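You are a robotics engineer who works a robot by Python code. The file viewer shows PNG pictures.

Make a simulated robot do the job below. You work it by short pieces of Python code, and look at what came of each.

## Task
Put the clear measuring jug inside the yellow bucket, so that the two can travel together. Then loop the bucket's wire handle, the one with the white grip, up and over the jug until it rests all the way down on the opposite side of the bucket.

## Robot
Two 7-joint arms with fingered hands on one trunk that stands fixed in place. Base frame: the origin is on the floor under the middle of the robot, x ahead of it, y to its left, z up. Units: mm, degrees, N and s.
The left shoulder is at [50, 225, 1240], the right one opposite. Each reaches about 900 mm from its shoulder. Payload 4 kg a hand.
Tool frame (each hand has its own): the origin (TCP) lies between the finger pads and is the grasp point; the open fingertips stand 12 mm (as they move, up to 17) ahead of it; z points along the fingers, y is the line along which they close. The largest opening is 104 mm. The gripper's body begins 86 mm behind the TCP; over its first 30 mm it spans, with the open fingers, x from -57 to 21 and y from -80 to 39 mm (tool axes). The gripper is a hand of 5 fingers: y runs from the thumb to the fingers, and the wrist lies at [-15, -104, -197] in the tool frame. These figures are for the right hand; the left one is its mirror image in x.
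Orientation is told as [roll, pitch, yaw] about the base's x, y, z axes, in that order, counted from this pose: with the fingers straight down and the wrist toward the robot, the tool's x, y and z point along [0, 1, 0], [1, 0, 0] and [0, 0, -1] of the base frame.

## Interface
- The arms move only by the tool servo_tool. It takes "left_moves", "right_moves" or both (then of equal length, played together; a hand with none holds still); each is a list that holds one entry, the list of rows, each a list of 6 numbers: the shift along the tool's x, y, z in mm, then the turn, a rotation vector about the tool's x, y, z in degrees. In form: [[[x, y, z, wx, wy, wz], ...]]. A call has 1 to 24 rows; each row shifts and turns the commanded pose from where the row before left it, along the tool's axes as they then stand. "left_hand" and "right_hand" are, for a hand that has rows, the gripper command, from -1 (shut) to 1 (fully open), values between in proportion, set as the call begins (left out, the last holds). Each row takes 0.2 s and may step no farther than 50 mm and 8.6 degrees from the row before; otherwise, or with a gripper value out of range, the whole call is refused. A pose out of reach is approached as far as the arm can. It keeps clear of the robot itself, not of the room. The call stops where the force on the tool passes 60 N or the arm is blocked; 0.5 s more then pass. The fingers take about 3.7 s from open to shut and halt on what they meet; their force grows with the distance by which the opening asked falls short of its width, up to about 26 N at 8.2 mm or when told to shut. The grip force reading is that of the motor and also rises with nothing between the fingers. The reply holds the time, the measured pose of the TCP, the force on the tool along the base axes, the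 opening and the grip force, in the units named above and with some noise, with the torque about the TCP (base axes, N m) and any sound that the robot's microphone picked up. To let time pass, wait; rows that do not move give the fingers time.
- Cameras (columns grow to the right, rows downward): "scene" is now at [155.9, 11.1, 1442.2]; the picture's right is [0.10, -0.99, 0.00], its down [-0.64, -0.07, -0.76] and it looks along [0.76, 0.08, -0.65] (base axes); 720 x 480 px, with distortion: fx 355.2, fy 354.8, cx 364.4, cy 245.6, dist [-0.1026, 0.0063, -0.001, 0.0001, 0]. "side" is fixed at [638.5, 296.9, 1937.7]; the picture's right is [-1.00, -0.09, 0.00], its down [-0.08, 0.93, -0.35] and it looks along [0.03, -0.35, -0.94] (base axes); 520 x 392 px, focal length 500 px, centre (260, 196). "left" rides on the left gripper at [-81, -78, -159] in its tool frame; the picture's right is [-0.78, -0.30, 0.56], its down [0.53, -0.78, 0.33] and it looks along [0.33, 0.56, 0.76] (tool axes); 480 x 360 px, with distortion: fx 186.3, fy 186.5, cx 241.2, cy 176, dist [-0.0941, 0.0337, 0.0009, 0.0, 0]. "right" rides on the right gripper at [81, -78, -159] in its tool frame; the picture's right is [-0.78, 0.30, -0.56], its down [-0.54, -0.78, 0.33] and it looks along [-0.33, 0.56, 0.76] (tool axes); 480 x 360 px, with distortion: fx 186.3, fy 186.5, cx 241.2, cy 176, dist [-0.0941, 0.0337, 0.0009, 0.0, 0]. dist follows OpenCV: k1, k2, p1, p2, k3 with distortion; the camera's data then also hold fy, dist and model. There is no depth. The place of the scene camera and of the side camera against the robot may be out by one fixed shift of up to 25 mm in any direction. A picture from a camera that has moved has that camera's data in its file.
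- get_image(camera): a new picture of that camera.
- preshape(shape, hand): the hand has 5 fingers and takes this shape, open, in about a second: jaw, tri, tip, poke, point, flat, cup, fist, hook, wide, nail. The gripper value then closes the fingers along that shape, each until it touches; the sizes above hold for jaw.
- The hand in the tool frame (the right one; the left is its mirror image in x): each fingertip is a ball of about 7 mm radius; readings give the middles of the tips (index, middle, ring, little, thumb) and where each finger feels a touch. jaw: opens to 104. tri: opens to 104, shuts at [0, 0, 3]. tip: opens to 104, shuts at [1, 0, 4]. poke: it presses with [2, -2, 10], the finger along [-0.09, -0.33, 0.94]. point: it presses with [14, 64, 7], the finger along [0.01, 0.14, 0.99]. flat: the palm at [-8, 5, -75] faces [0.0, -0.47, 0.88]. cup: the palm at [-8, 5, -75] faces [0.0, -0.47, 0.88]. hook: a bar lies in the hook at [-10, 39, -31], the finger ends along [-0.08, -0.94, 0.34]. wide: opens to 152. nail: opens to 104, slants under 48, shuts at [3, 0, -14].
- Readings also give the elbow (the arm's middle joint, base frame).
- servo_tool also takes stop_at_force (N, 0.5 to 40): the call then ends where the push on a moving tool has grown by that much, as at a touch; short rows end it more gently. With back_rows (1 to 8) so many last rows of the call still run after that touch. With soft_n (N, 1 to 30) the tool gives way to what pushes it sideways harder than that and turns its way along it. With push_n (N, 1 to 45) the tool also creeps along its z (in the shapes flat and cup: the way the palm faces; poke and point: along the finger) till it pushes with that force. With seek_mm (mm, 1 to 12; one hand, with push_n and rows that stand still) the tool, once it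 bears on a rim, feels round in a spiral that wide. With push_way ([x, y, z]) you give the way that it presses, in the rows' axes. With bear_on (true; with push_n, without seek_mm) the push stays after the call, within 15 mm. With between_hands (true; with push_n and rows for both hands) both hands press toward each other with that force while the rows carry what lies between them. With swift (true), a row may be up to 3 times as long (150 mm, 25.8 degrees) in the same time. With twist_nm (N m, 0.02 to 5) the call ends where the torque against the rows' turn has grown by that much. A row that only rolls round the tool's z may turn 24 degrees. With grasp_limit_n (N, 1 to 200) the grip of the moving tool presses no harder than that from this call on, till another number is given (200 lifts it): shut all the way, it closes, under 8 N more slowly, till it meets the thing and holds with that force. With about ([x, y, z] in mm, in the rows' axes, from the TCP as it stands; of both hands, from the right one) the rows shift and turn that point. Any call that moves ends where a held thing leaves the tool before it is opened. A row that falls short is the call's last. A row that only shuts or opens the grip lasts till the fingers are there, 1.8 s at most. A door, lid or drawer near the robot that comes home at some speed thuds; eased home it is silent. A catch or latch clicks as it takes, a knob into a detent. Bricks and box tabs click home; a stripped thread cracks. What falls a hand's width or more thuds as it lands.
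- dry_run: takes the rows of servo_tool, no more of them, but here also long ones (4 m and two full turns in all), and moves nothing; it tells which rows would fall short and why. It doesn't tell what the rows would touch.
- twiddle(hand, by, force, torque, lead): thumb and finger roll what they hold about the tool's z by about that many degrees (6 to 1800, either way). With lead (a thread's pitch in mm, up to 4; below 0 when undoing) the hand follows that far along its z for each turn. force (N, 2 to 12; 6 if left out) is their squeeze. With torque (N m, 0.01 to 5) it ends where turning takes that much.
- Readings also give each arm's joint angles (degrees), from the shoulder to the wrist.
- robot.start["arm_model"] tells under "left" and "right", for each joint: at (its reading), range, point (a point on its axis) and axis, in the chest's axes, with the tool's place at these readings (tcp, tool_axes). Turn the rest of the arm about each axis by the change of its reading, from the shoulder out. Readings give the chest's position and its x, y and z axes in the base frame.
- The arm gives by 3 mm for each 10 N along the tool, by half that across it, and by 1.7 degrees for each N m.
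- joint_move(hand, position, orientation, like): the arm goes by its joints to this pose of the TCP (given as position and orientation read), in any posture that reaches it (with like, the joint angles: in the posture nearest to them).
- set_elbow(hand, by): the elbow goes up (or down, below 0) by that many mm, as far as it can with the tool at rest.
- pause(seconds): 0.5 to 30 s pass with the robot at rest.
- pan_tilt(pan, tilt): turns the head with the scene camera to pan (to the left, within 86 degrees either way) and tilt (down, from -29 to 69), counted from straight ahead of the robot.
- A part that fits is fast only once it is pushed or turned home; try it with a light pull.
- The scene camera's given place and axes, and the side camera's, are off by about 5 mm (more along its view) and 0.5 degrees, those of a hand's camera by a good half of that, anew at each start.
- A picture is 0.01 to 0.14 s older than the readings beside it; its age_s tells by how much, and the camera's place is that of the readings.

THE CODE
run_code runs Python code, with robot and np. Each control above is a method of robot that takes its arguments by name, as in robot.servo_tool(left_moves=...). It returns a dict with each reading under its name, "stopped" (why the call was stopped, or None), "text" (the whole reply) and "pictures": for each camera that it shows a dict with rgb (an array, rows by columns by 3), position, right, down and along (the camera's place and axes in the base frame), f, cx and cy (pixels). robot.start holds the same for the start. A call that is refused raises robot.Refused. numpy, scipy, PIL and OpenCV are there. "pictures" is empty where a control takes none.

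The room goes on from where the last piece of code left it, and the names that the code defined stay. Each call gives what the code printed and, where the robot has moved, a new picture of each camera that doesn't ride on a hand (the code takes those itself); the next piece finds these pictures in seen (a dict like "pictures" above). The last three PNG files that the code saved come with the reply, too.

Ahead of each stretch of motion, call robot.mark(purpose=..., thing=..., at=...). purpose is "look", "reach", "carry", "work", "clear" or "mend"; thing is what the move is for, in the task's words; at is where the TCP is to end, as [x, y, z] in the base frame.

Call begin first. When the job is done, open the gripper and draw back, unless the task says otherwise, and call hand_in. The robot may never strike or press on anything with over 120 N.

Request:
begin()

```text
The code runs in /workdir/runs/start0.
clock: 0.0
left_position: [528.0, 270.4, 1337.3]
left_orientation: [-0.1, 0.1, 6.1]
left_ft_force: [-0.1, 0.7, -0.1]
left_torque: [-0.04, -0.02, 0.0]
left_finger_gap: 103.8
left_grip_force: 0.0
left_shape: jaw
left_fingertips: [[-6.4, 59.2, 2.9], [10.5, 58.4, 4.3], [27.8, 60.5, -0.8], [43.4, 57.4, -18.9], [-0.1, -59.0, 2.1]]
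left_joint angles: [122.6, 52.7, -82.2, 97.8, -94.6, 97.3, -130.4]
left_elbow: [241.2, 493.5, 1365.7]
right_position: [597.1, -172.5, 1291.2]
right_orientation: [0.1, 0.1, 6.1]
right_ft_force: [-0.3, -0.2, 0.2]
right_torque: [0.01, 0.01, -0.03]
right_finger_gap: 103.8
right_grip_force: 0.1
right_shape: jaw
right_fingertips: [[6.2, 57.9, 2.4], [-11.3, 58.6, 4.1], [-28.0, 59.1, 0.0], [-43.2, 57.8, -19.2], [-0.3, -59.2, 1.8]]
right_joint angles: [108.3, 39.1, -73.9, 89.6, 78.1, -91.2, 43.3]
right_elbow: [317.9, -431.2, 1331.4]
chest position: [-1.4, -0.3, 1239.6]
chest axes: [[1.0, 0.0, 0.0], [0.0, 1.0, 0.0], [0.0, 0.0, 1.0]]
head pan, tilt: [5.9, 40.4]
at 0 s; pictures: scene, side
```

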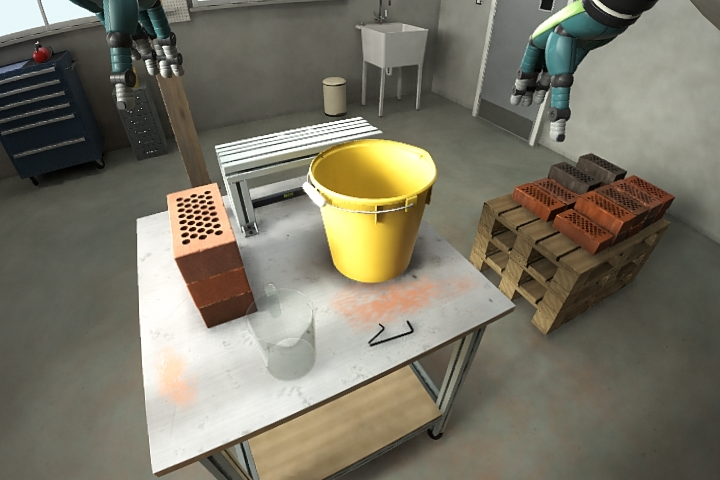

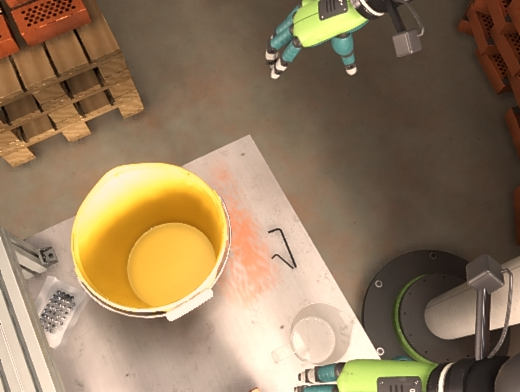

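```python
import numpy as np, cv2, os
from PIL import Image
print(os.getcwd())
print(robot.start.keys())
print(robot.start['arm_model'])
P0=robot.start['pictures']
for k,v in P0.items():
    print(k,{a:(b if a!='rgb' else b.shape) for a,b in v.items()})
def crop(p,box,s,name,grid=None):
    im=Image.fromarray(p['rgb'] if isinstance(p,dict) else p).crop(box)
    im=im.resize((im.width*s,im.height*s),Image.BICUBIC)
    im.save(name); return im
crop(P0['scene'],(280,120,460,300),5,'a.png')
crop(P0['scene'],(220,250,350,400),6,'b.png')
crop(P0['side'],(50,140,380,392),4,'c.png')
```

```text
/workdir/runs/start0
dict_keys(['stopped', 'text', 'clock', 'left_position', 'left_orientation', 'left_ft_force', 'left_torque', 'left_finger_gap', 'left_grip_force', 'left_shape', 'left_fingertips', 'left_joint angles', 'left_elbow', 'right_position', 'right_orientation', 'right_ft_force', 'right_torque', 'right_finger_gap', 'right_grip_force', 'right_shape', 'right_fingertips', 'right_joint angles', 'right_elbow', 'chest position', 'chest axes', 'head pan, tilt', 'pictures', 'arm_model'])
{'left': {'at': [122.59, 52.74, -82.19, 97.82, -94.58, 97.34, -130.45], 'range': [[-66.0, 170.0], [-23.0, 147.0], [-147.0, 147.0], [2.0, 144.0], [-164.0, 164.0], [-115.0, 115.0], [-172.0, 172.0]], 'point': [[50.0, 155.0, 0.0], [50.0, 225.0, 0.0], [103.6, 308.6, 34.2], [240.4, 491.6, 124.9], [306.6, 431.5, 184.6], [422.4, 273.9, 294.5], [455.3, 277.4, 250.6]], 'axis': [[0.0, -1.0, 0.0], [-0.5387, 0.0, 0.8425], [-0.5101, -0.7959, -0.3261], [0.6248, -0.0823, -0.7764], [-0.5162, 0.7025, -0.4899], [0.534, 0.7112, 0.4573], [-0.5982, -0.0644, 0.7988]], 'slides': [False, False, False, False, False, False, False], 'tcp': [527.9, 270.1, 97.3], 'tool_axes': [[-0.1083, 0.9941, -0.0009], [0.9941, 0.1083, -0.0002],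 [-0.0001, -0.0009, -1.0]]}, 'right': {'at': [108.32, 39.08, -73.94, 89.61, 78.15, -91.15, 43.29], 'range': [[-66.0, 170.0], [-23.0, 147.0], [-147.0, 147.0], [2.0, 144.0], [-164.0, 164.0], [-115.0, 115.0], [-172.0, 172.0]], 'point': [[50.0, -155.0, 0.0], [50.0, -225.0, 0.0], [127.4, -291.2, 25.6], [317.7, -430.7, 94.4], [384.5, -365.1, 147.3], [495.1, -198.7, 249.3], [528.0, -195.1, 205.4]], 'axis': [[0.0, -1.0, 0.0], [0.3143, 0.0, -0.9493], [0.737, -0.6304, 0.244], [-0.4675, -0.2147, 0.8575], [0.4932, 0.7417, 0.4546], [0.622, -0.666, 0.4118], [0.5982, 0.0647, -0.7987]], 'slides': [False, False, False, False, False, False, False], 'tcp': [597.3, -172.5, 52.0], 'tool_axes': [[-0.1063, 0.9943, 0.001], [0.9943, 0.1063, -0.0002], [-0.0003, 0.0009, -1.0]]}}
scene {'position': array([ 155.9,   11.1, 1442.2]), 'right': array([ 0.1036, -0.9946,  0.    ]), 'down': array([-0.6446, -0.0672, -0.7616]), 'along': array([ 0.7575,  0.0789, -0.6481]), 'f': 355.2, 'cx': 364.4, 'cy': 245.6, 'fy': 354.8, 'dist': array([-1.026e-01,  6.300e-03, -1.000e-03,  1.000e-04,  0.000e+00]), 'model': 'radial', 'age_s': 0.051, 'rgb': (480, 720, 3)}
right {'position': array([ 510.9, -100.8, 1451.9]), 'right': array([ 0.3772, -0.7412,  0.5553]), 'down': array([-0.7156, -0.6139, -0.3333]), 'along': array([ 0.5879, -0.2716, -0.762 ]), 'f': 186.3, 'cx': 241.2, 'cy': 176.0, 'fy': 186.5, 'dist': array([-0.0941,  0.0337,  0.0009,  0.    ,  0.    ]), 'model': 'radial', 'age_s': 0.028, 'rgb': (360, 480, 3)}
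left {'position': array([ 459.2,  181.1, 1497.6]), 'right': array([-0.2107, -0.8038, -0.5563]), 'down': array([-0.8297,  0.448 , -0.3331]), 'along': array([ 0.517 ,  0.3913, -0.7613]), 'f': 186.3, 'cx': 241.2, 'cy': 176.0, 'fy': 186.5, 'dist': array([-0.0941,  0.0337,  0.0009,  0.    ,  0.    ]), 'model': 'radial', 'age_s': 0.036, 'rgb': (360, 480, 3)}
side {'position': array([ 638.5,  296.9, 1937.7]), 'right': array([-0.996 , -0.0898,  0.    ]), 'down': array([-0.084 ,  0.932 , -0.3527]), 'along': array([ 0.0317, -0.3513, -0.9357]), 'f': 500.5, 'cx': 260.0, 'cy': 196.0, 'age_s': 0.086, 'rgb': (392, 520, 3)}
at 0 s; pictures: a.png, b.png, c.png
```

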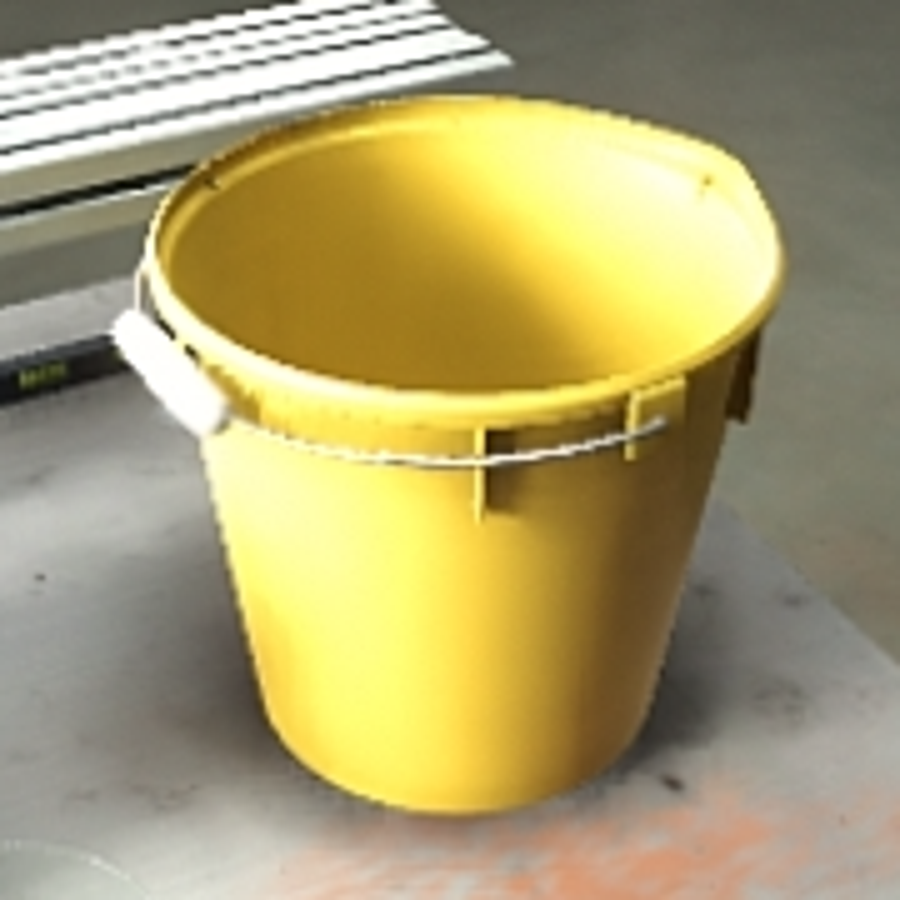

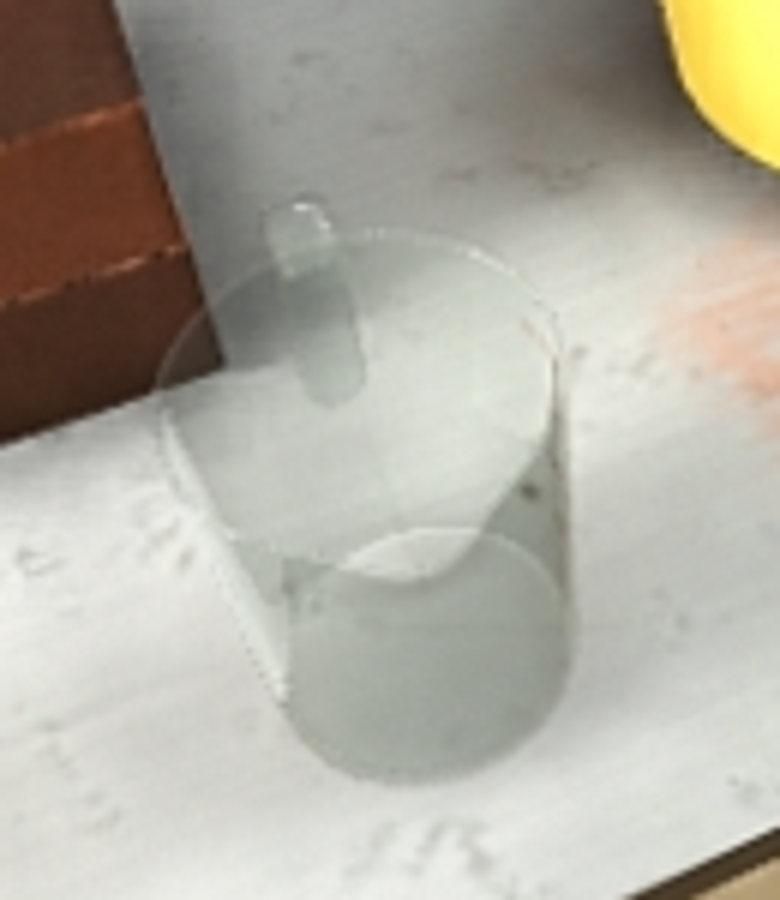

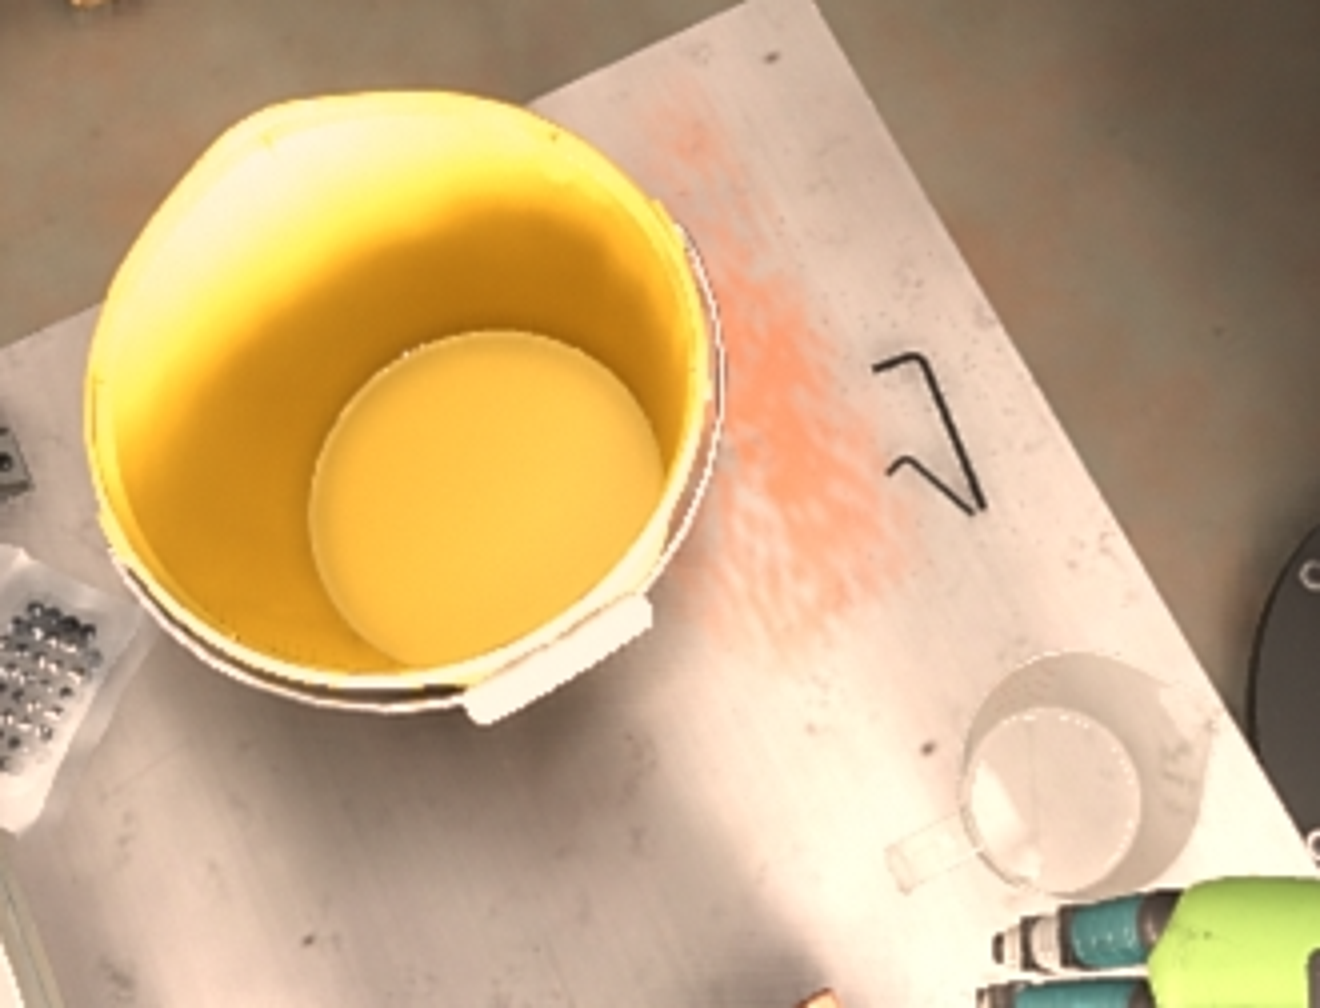

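```python
crop(P0['left'],(0,0,480,360),3,'a.png')
crop(P0['right'],(0,0,480,360),3,'b.png')
crop(P0['scene'],(0,0,720,480),2,'c.png')
```

```text
at 0 s; pictures: a.png, b.png, c.png
```

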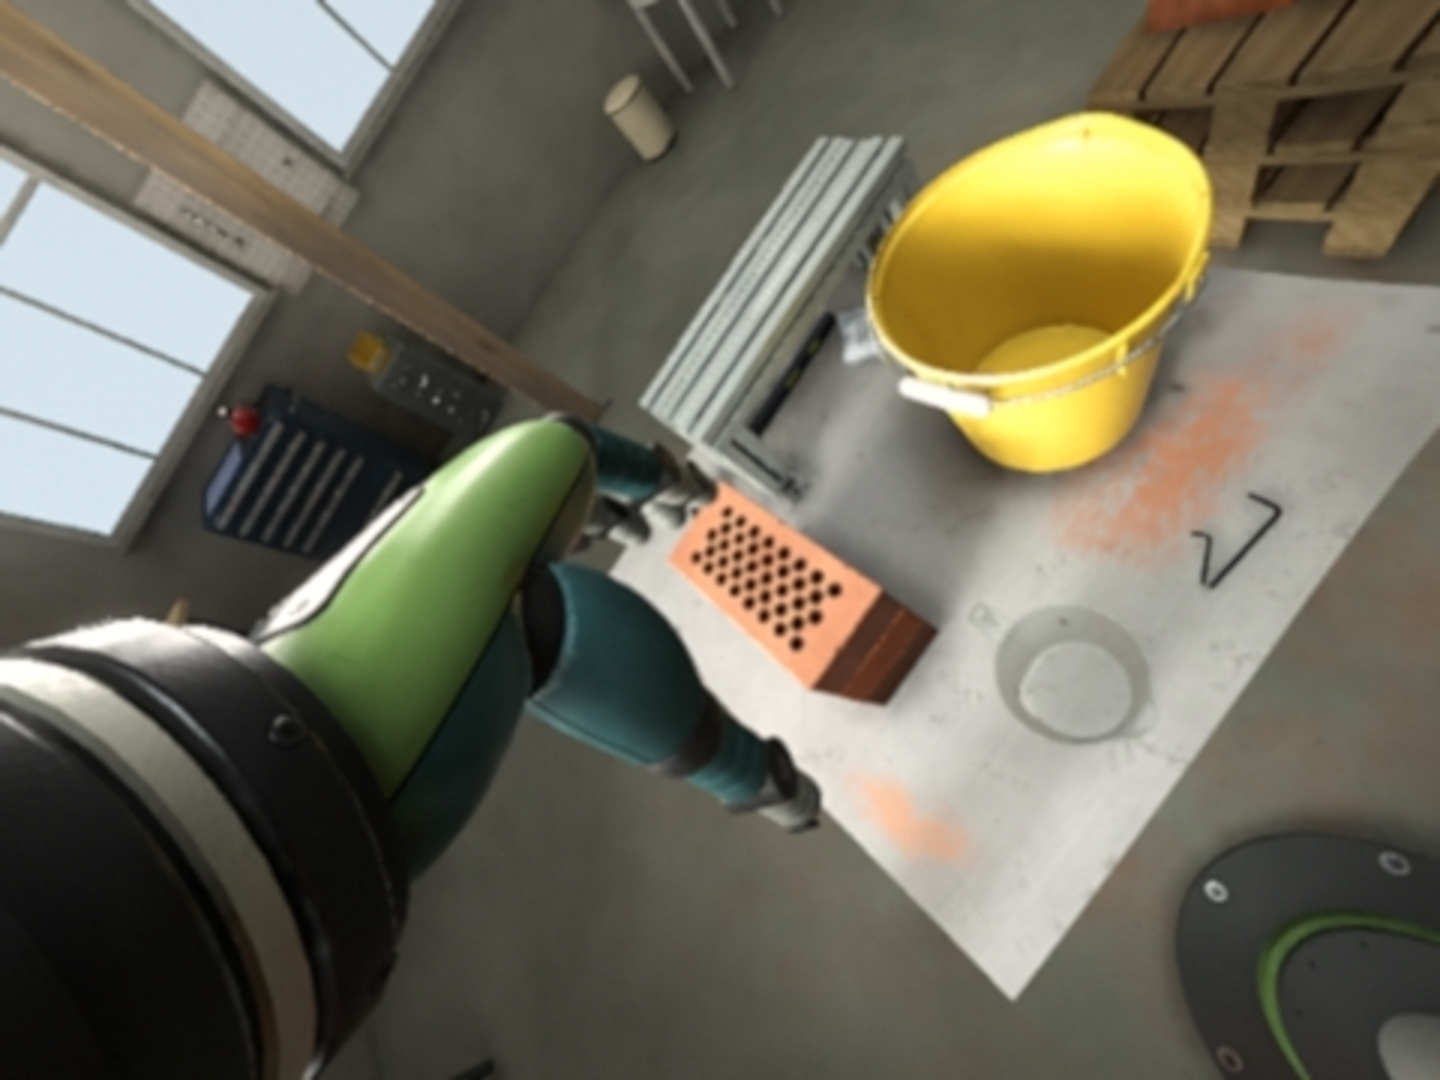

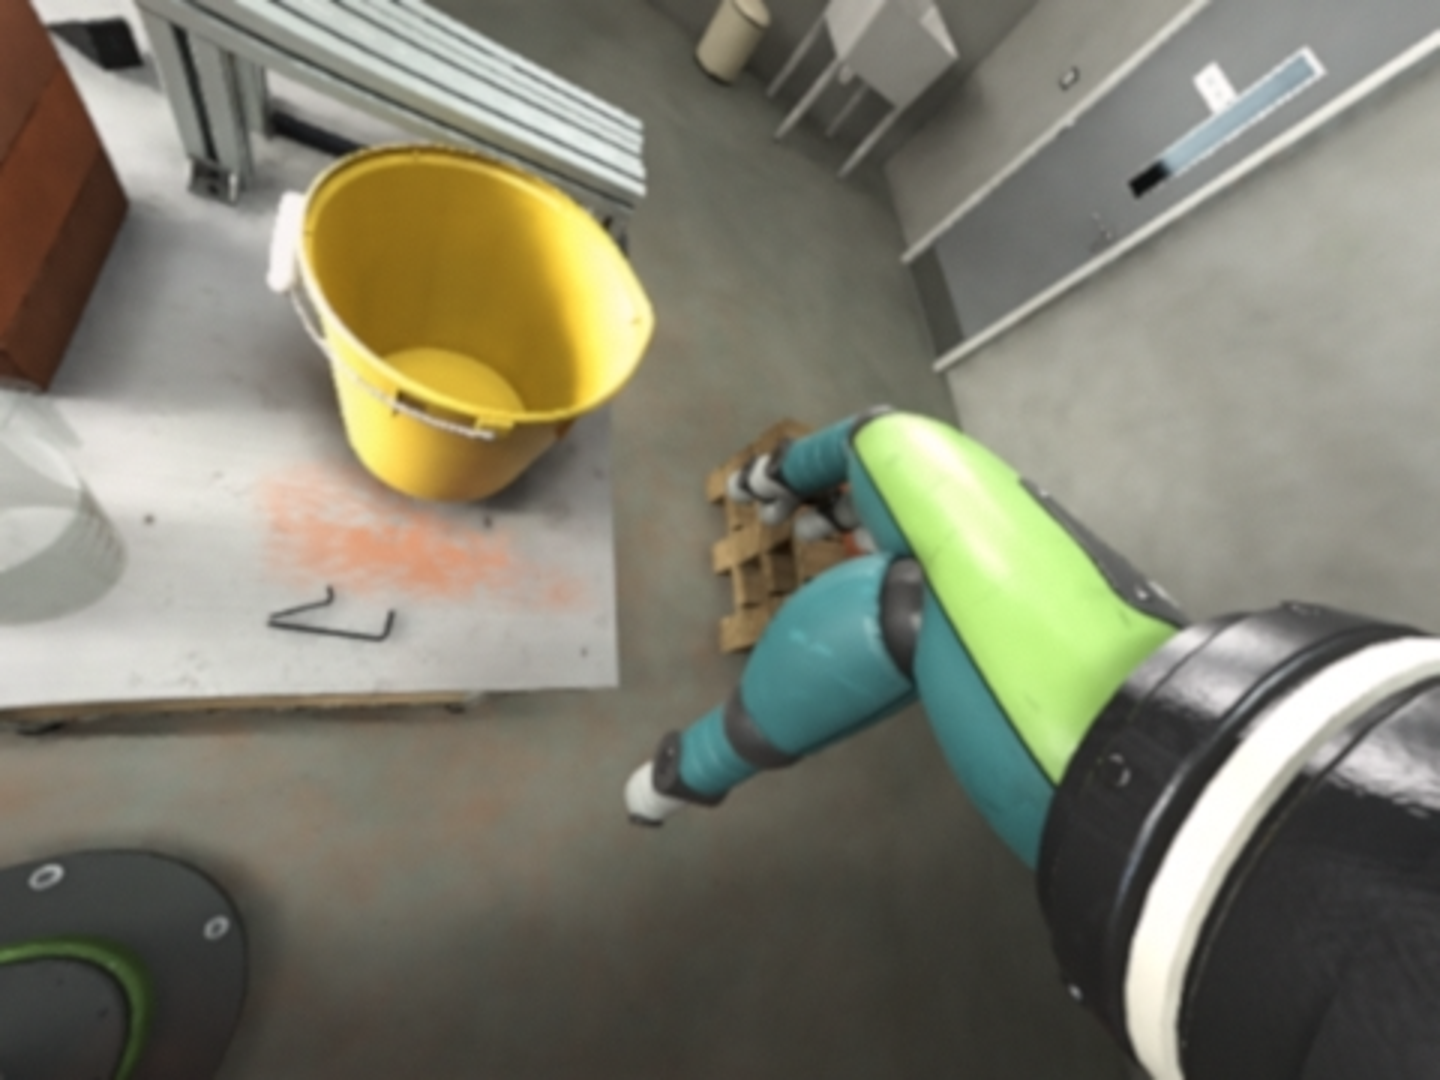

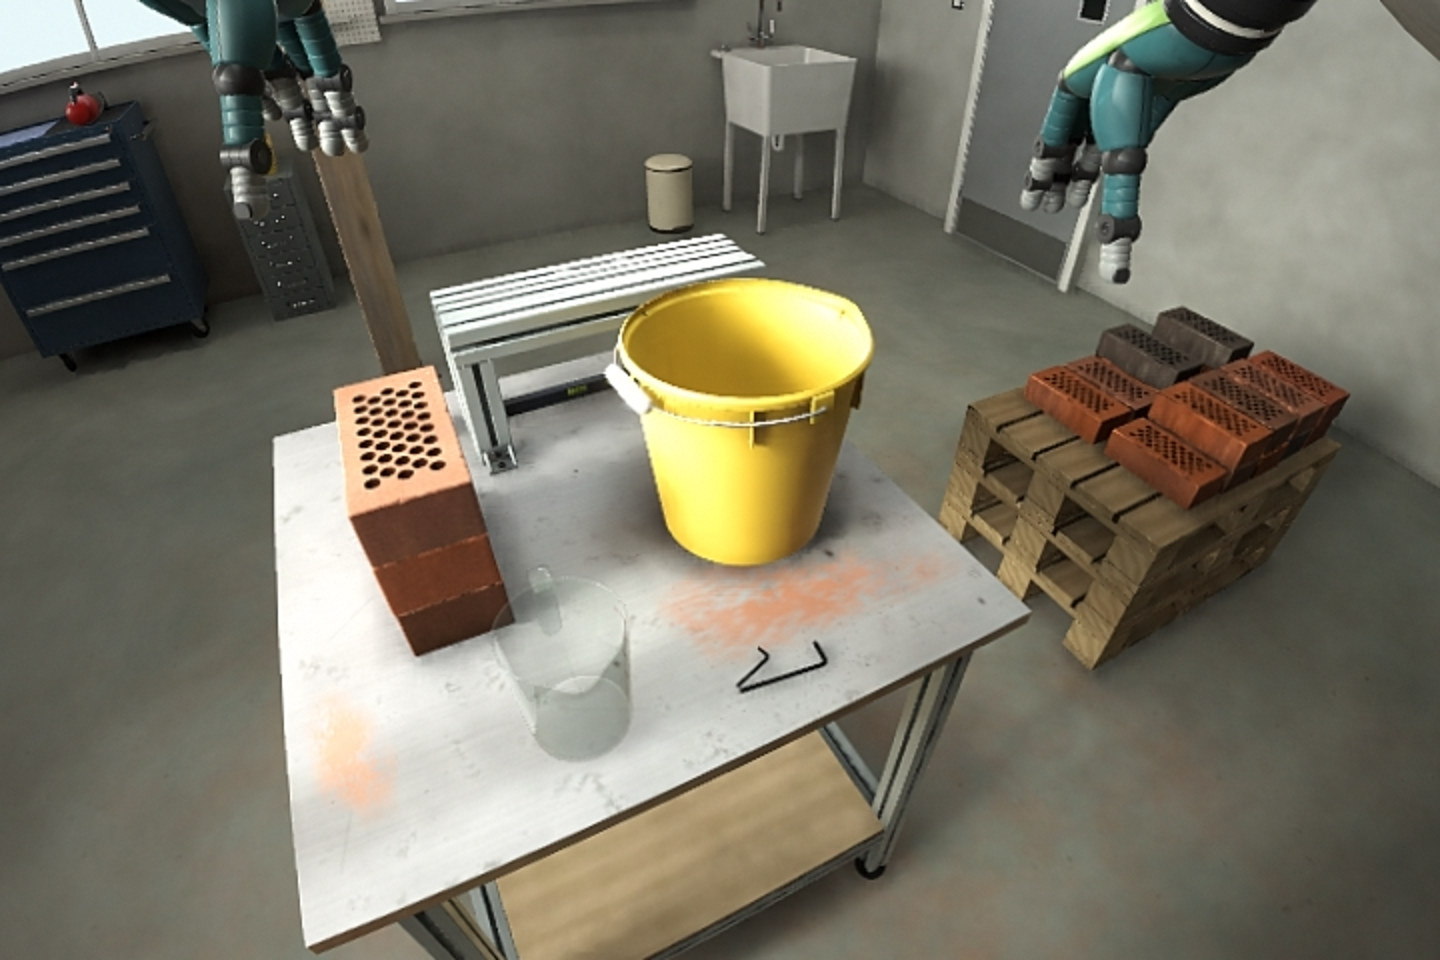

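```python
from scipy.optimize import least_squares
from scipy.spatial.transform import Rotation as Rot, Slerp
from PIL import ImageDraw
def getp(cam):
    r=robot.get_image(camera=cam)
    return r['pictures'][cam]
def avg(cam,n=5):
    ps=[getp(cam) for _ in range(n)]
    p=dict(ps[0]); p['rgb']=np.mean([q['rgb'].astype(float) for q in ps],0).round().astype(np.uint8)
    for k in ['position','right','down','along']:
        p[k]=np.mean([q[k] for q in ps],0)
    return p
A={c:avg(c) for c in ['scene','side','left','right']}
for c in A: print(c,A[c]['position'],A[c]['along'])
def Rm(p): 
    M=np.array([p['right'],p['down'],p['along']]); U,S,Vt=np.linalg.svd(M); return U@Vt
def Kd(p):
    return np.array([[p['f'],0,p['cx']],[0,p.get('fy',p['f']),p['cy']],[0,0,1.]]), np.array(p.get('dist',np.zeros(5)),float)
def proj(p,X):
    X=np.atleast_2d(np.array(X,float)); c=(X-p['position'])@Rm(p).T
    K,d=Kd(p)
    return cv2.projectPoints(c.reshape(-1,1,3),np.zeros(3),np.zeros(3),K,d)[0].reshape(-1,2)
def ray(p,uv):
    K,d=Kd(p)
    n=cv2.undistortPointsIter(np.array(uv,float).reshape(-1,1,2),K,d,None,None,(3,100,1e-9)).reshape(-1,2)
    v=np.c_[n,np.ones(len(n))]@Rm(p); return v/np.linalg.norm(v,axis=1)[:,None]
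def onz(p,uv,z):
    v=ray(p,uv); return p['position']+v*((z-p['position'][2])/v[:,2])[:,None]
def tri(obs):
    M=np.zeros((3,3));b=np.zeros(3)
    for p,uv in obs:
        v=ray(p,uv)[0];Q=np.eye(3)-np.outer(v,v);M+=Q;b+=Q@p['position']
    X=np.linalg.solve(M,b)
    return X,[np.round(proj(p,X)[0]-uv,1) for p,uv in obs]
def gcrop(p,box,s,name=None,step=10,pts=None,lines=None,gain=None):
    a=p['rgb'][box[1]:box[3],box[0]:box[2]]
    if gain is not None:
        a=np.clip((a.astype(float)-gain[0])*255/(gain[1]-gain[0]),0,255).astype(np.uint8)
    im=Image.fromarray(a); im=im.resize((im.width*s,im.height*s),Image.BICUBIC); d=ImageDraw.Draw(im)
    if step:
        for x in range(-(-box[0]//step)*step,box[2],step):
            d.text(((x-box[0])*s+2,0),str(x),fill=(0,0,255)); 
            for y in range(-(-box[1]//step)*step,box[3],step):
                X,Y=(x-box[0])*s,(y-box[1])*s
                d.line([X-2,Y,X+2,Y],fill=(0,80,255)); d.line([X,Y-2,X,Y+2],fill=(0,80,255))
        for y in range(-(-box[1]//step)*step,box[3],step):
            d.text((0,(y-box[1])*s+2),str(y),fill=(0,0,255))
    if pts is not None:
        for u in proj(p,pts):
            X,Y=(u-box[:2])*s; d.ellipse([X-1.5,Y-1.5,X+1.5,Y+1.5],fill=(255,0,0))
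    if name: im.save(name)
    return im
gcrop(A['scene'],(350,260,530,360),8,'a.png')
gcrop(A['side'],(220,120,340,340),6,'b.png')
gcrop(A['right'],(30,150,220,240),8,'c.png')
```

```text
scene [ 155.9   11.1 1442.2] [ 0.7575  0.0789 -0.6481]
side [ 638.5  296.9 1937.7] [ 0.0317 -0.3513 -0.9357]
left [ 459.2  181.1 1497.6] [ 0.517   0.3913 -0.7613]
right [ 510.9 -100.8 1451.9] [ 0.5879 -0.2716 -0.762 ]
at 0 s; pictures: a.png, b.png, c.png
```

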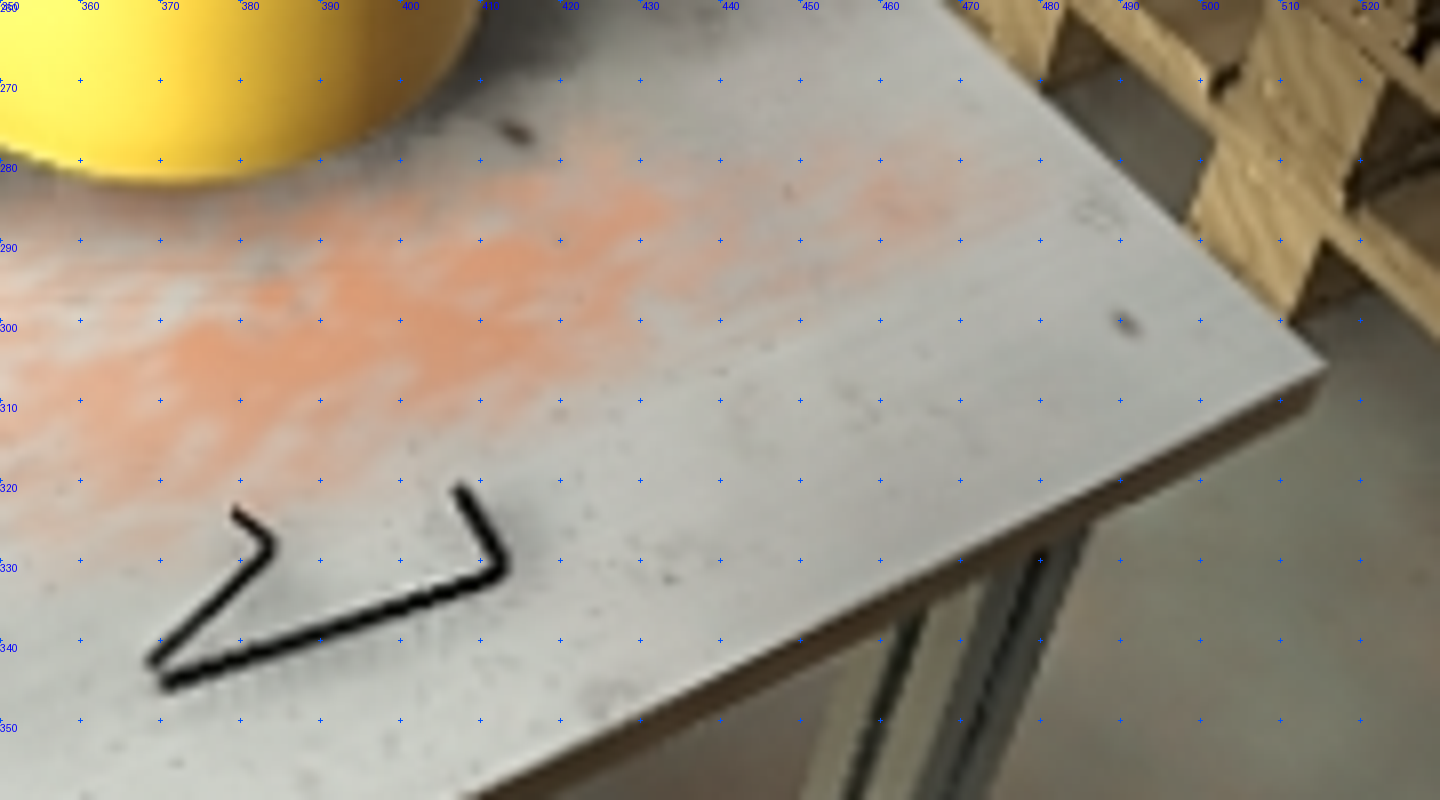

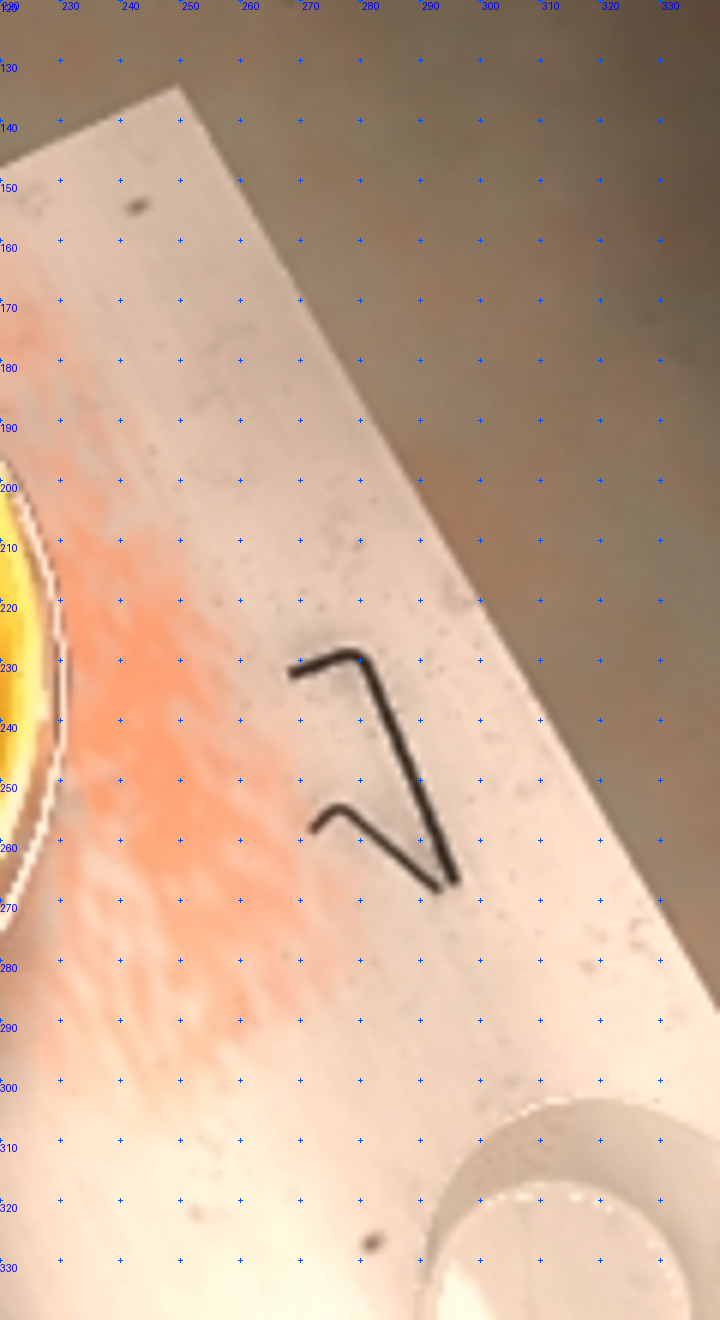

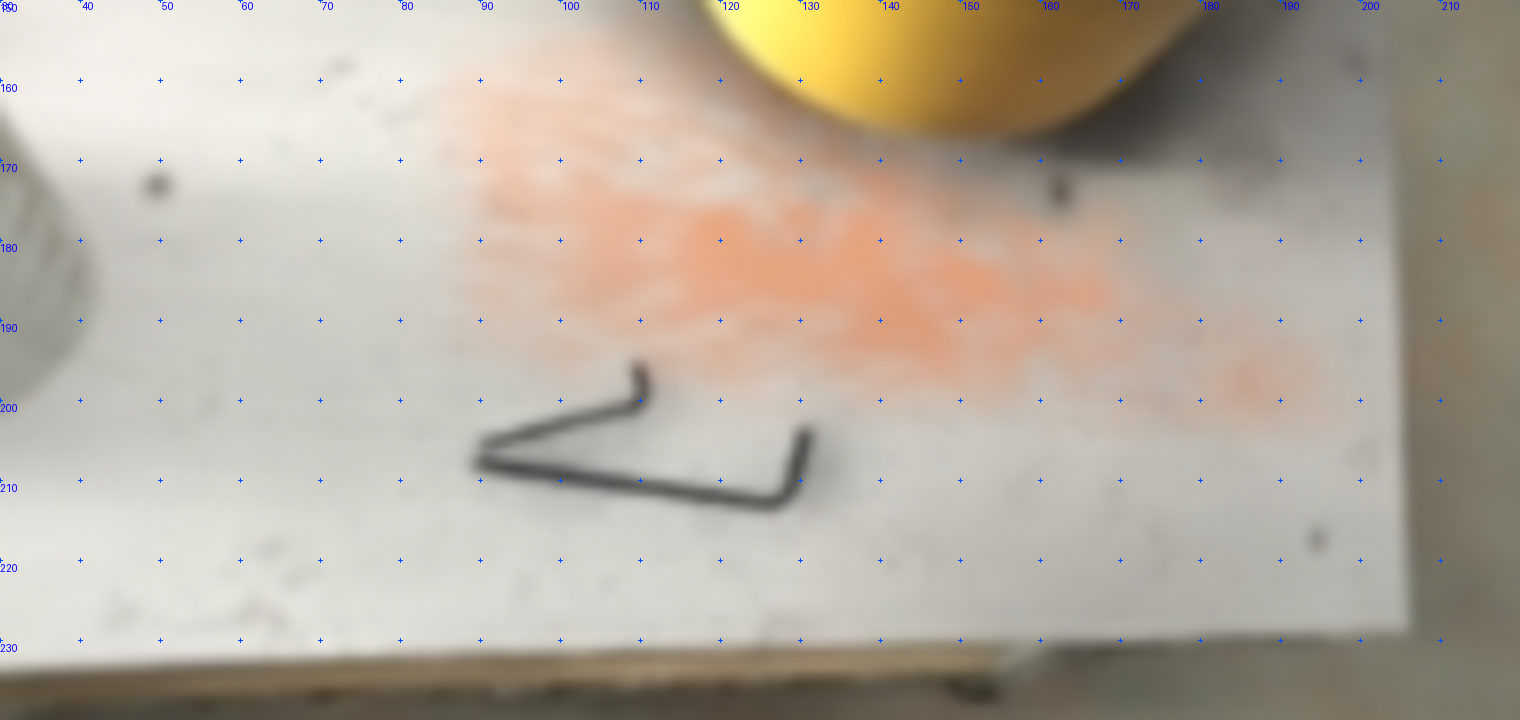

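```python
gcrop(A['left'],(210,110,440,340),6,'a.png')
gcrop(A['scene'],(130,170,330,480),4,'b.png')
gcrop(A['side'],(250,0,430,90),8,'c.png',pts=[np.array(robot.start['right_position'])+np.array(robot.start['arm_model']['right']['tool_axes']).T@np.array(t) for t in robot.start['right_fingertips']])
```

```text
at 0 s; pictures: a.png, b.png, c.png
```

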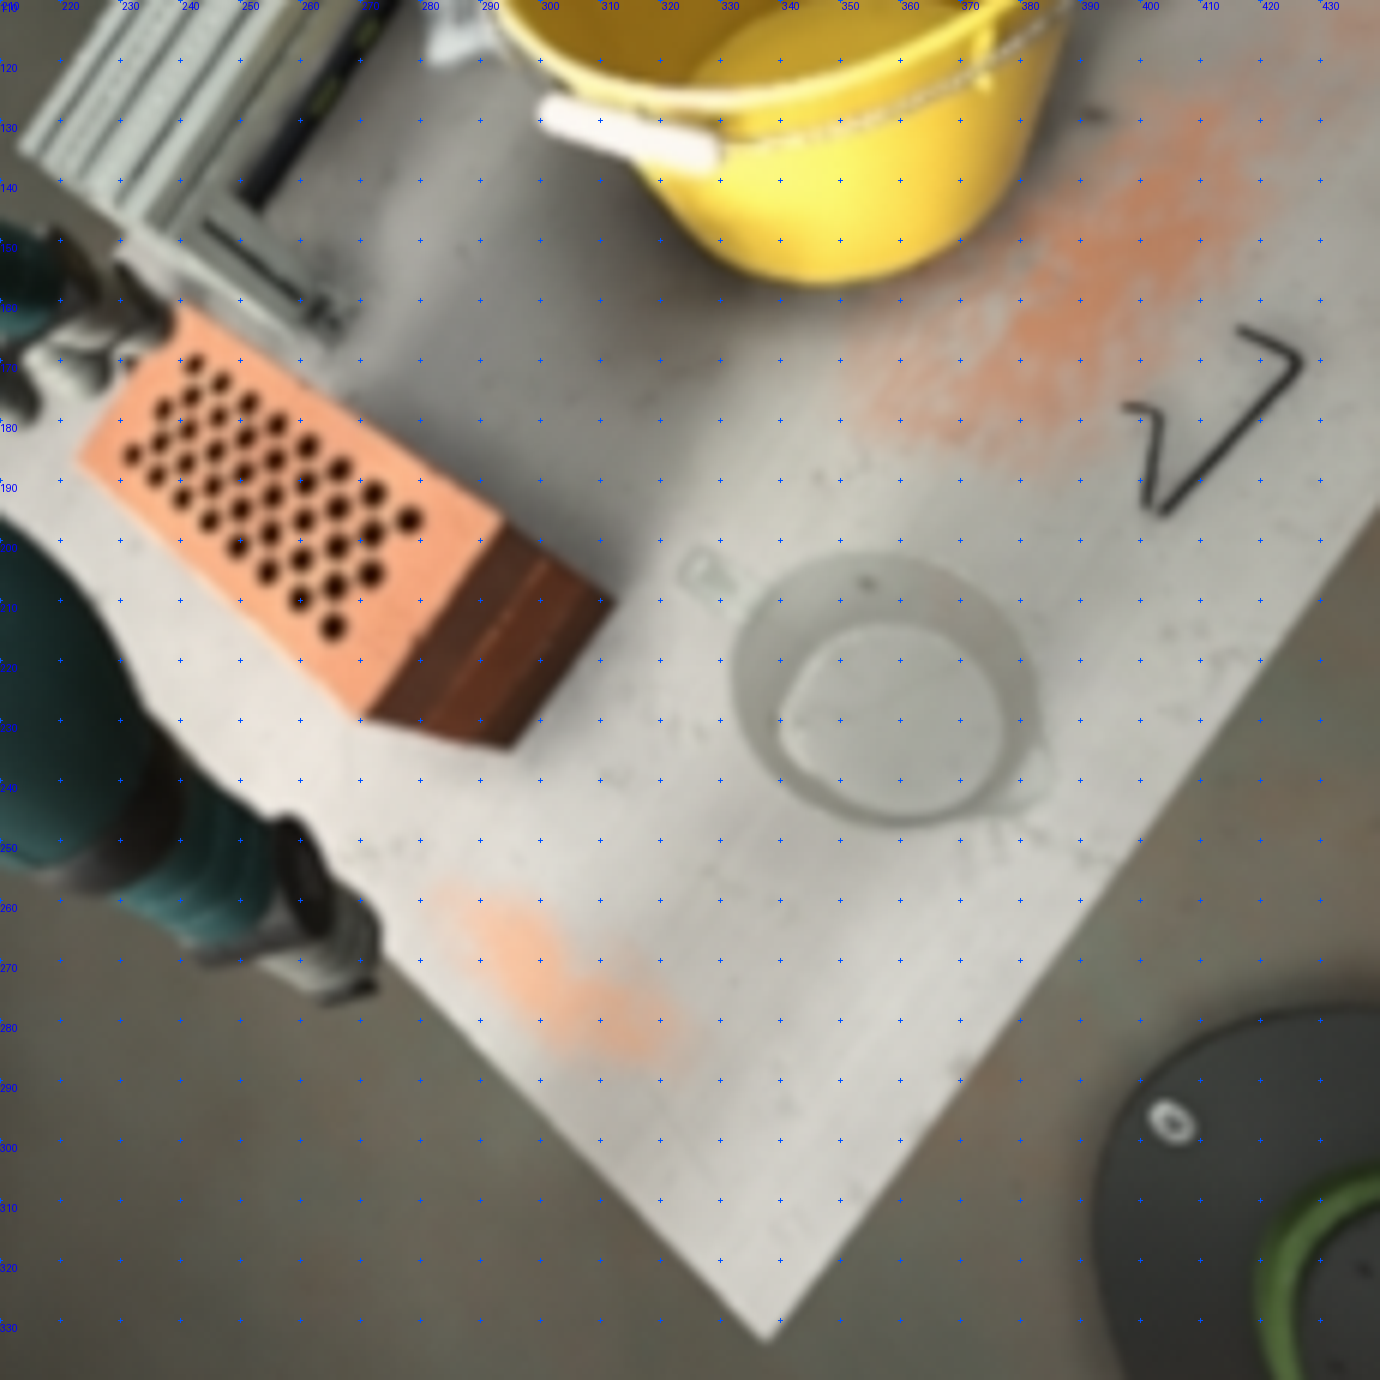

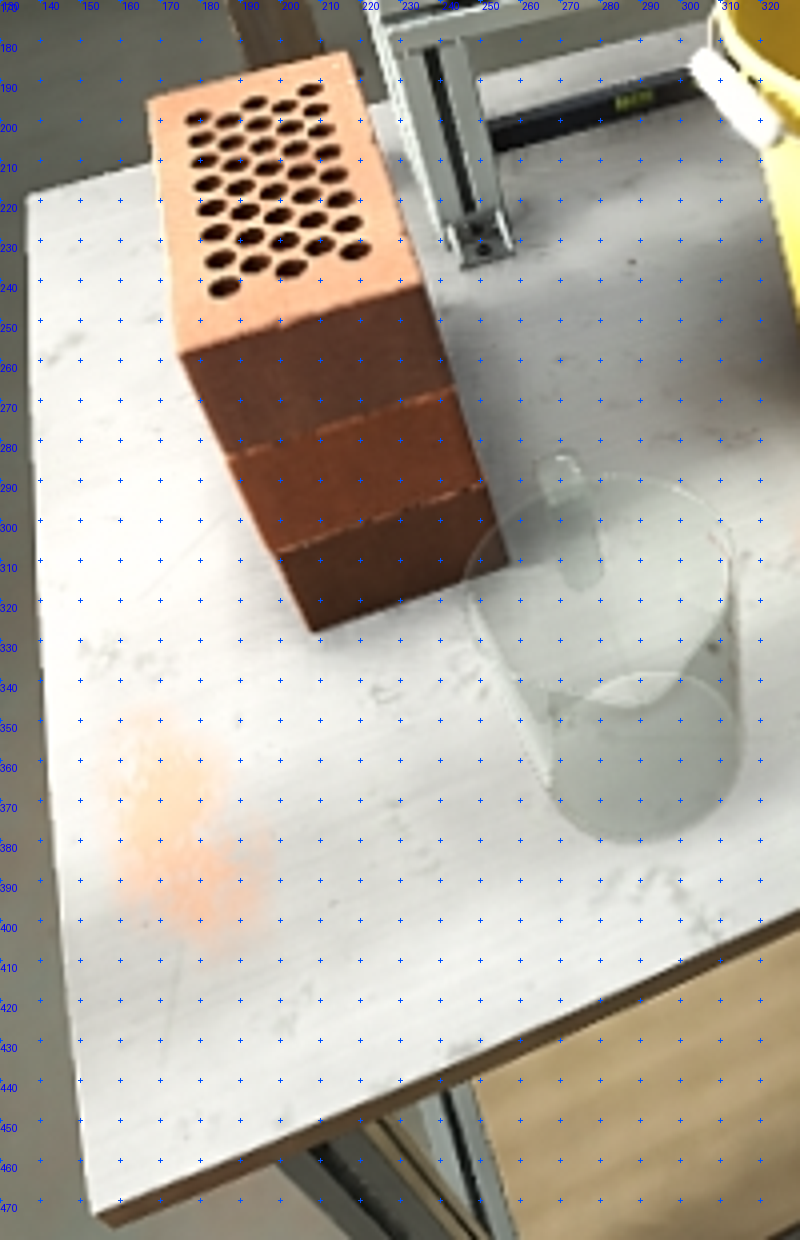

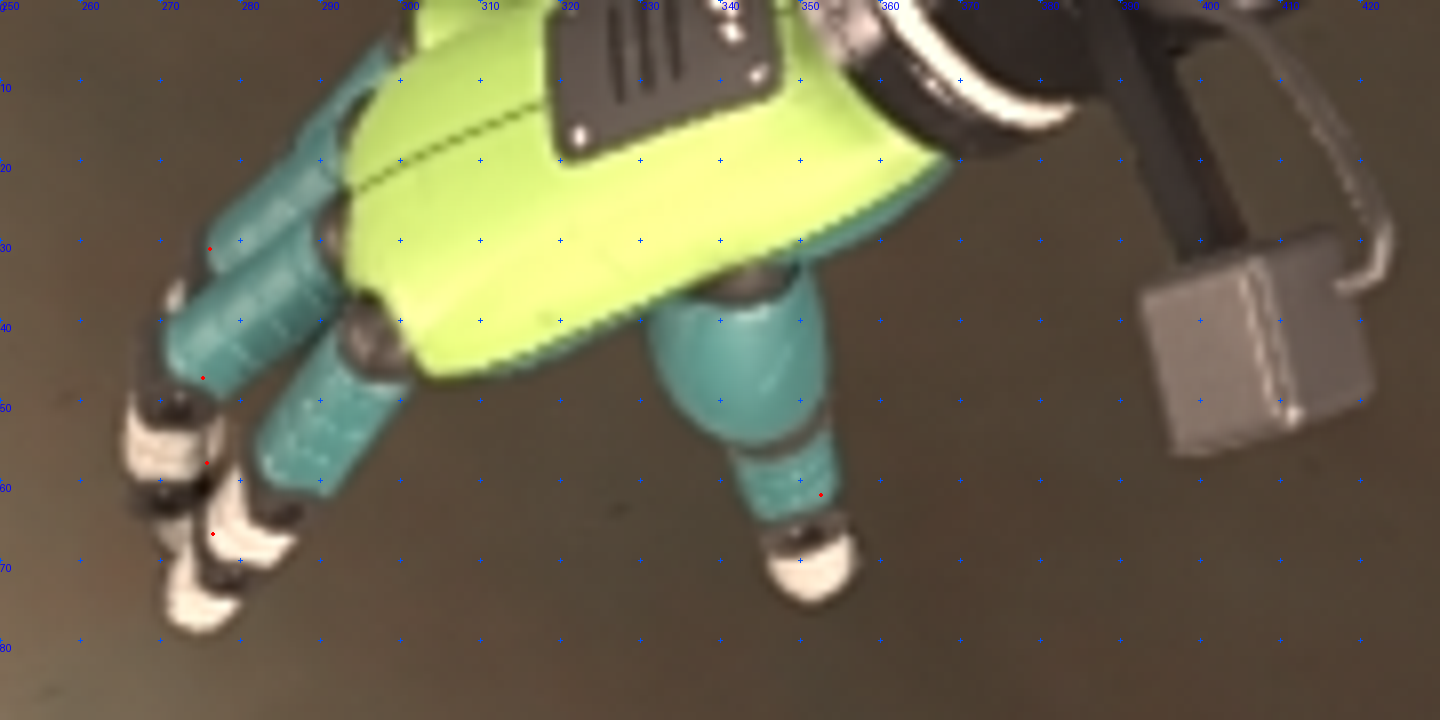

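```python
R0=np.array([[0,1,0],[1,0,0],[0,0,-1.]]).T
def Rof(o): return Rot.from_euler('xyz',o,degrees=True).as_matrix()@R0
def oof(R): return Rot.from_matrix(R@R0.T).as_euler('xyz',degrees=True)
def tips(r,h): return np.array(r[h+'_position'])+np.array(r[h+'_fingertips'])@Rof(r[h+'_orientation']).T
S=robot.start
def hcat(ims,name):
    W=sum(i.width for i in ims);H=max(i.height for i in ims);o=Image.new('RGB',(W,H));x=0
    for i in ims:o.paste(i,(x,0));x+=i.width
    o.save(name)
hcat([gcrop(A['scene'],(100,40,200,120),8,pts=tips(S,'left')),gcrop(A['scene'],(500,70,590,150),8,pts=tips(S,'right'))],'a.png')
hcat([gcrop(A['right'],(80,40,230,160),8)],'b.png')
hcat([gcrop(A['left'],(270,25,420,160),8)],'c.png')
```

```text
at 0 s; pictures: a.png, b.png, c.png
```

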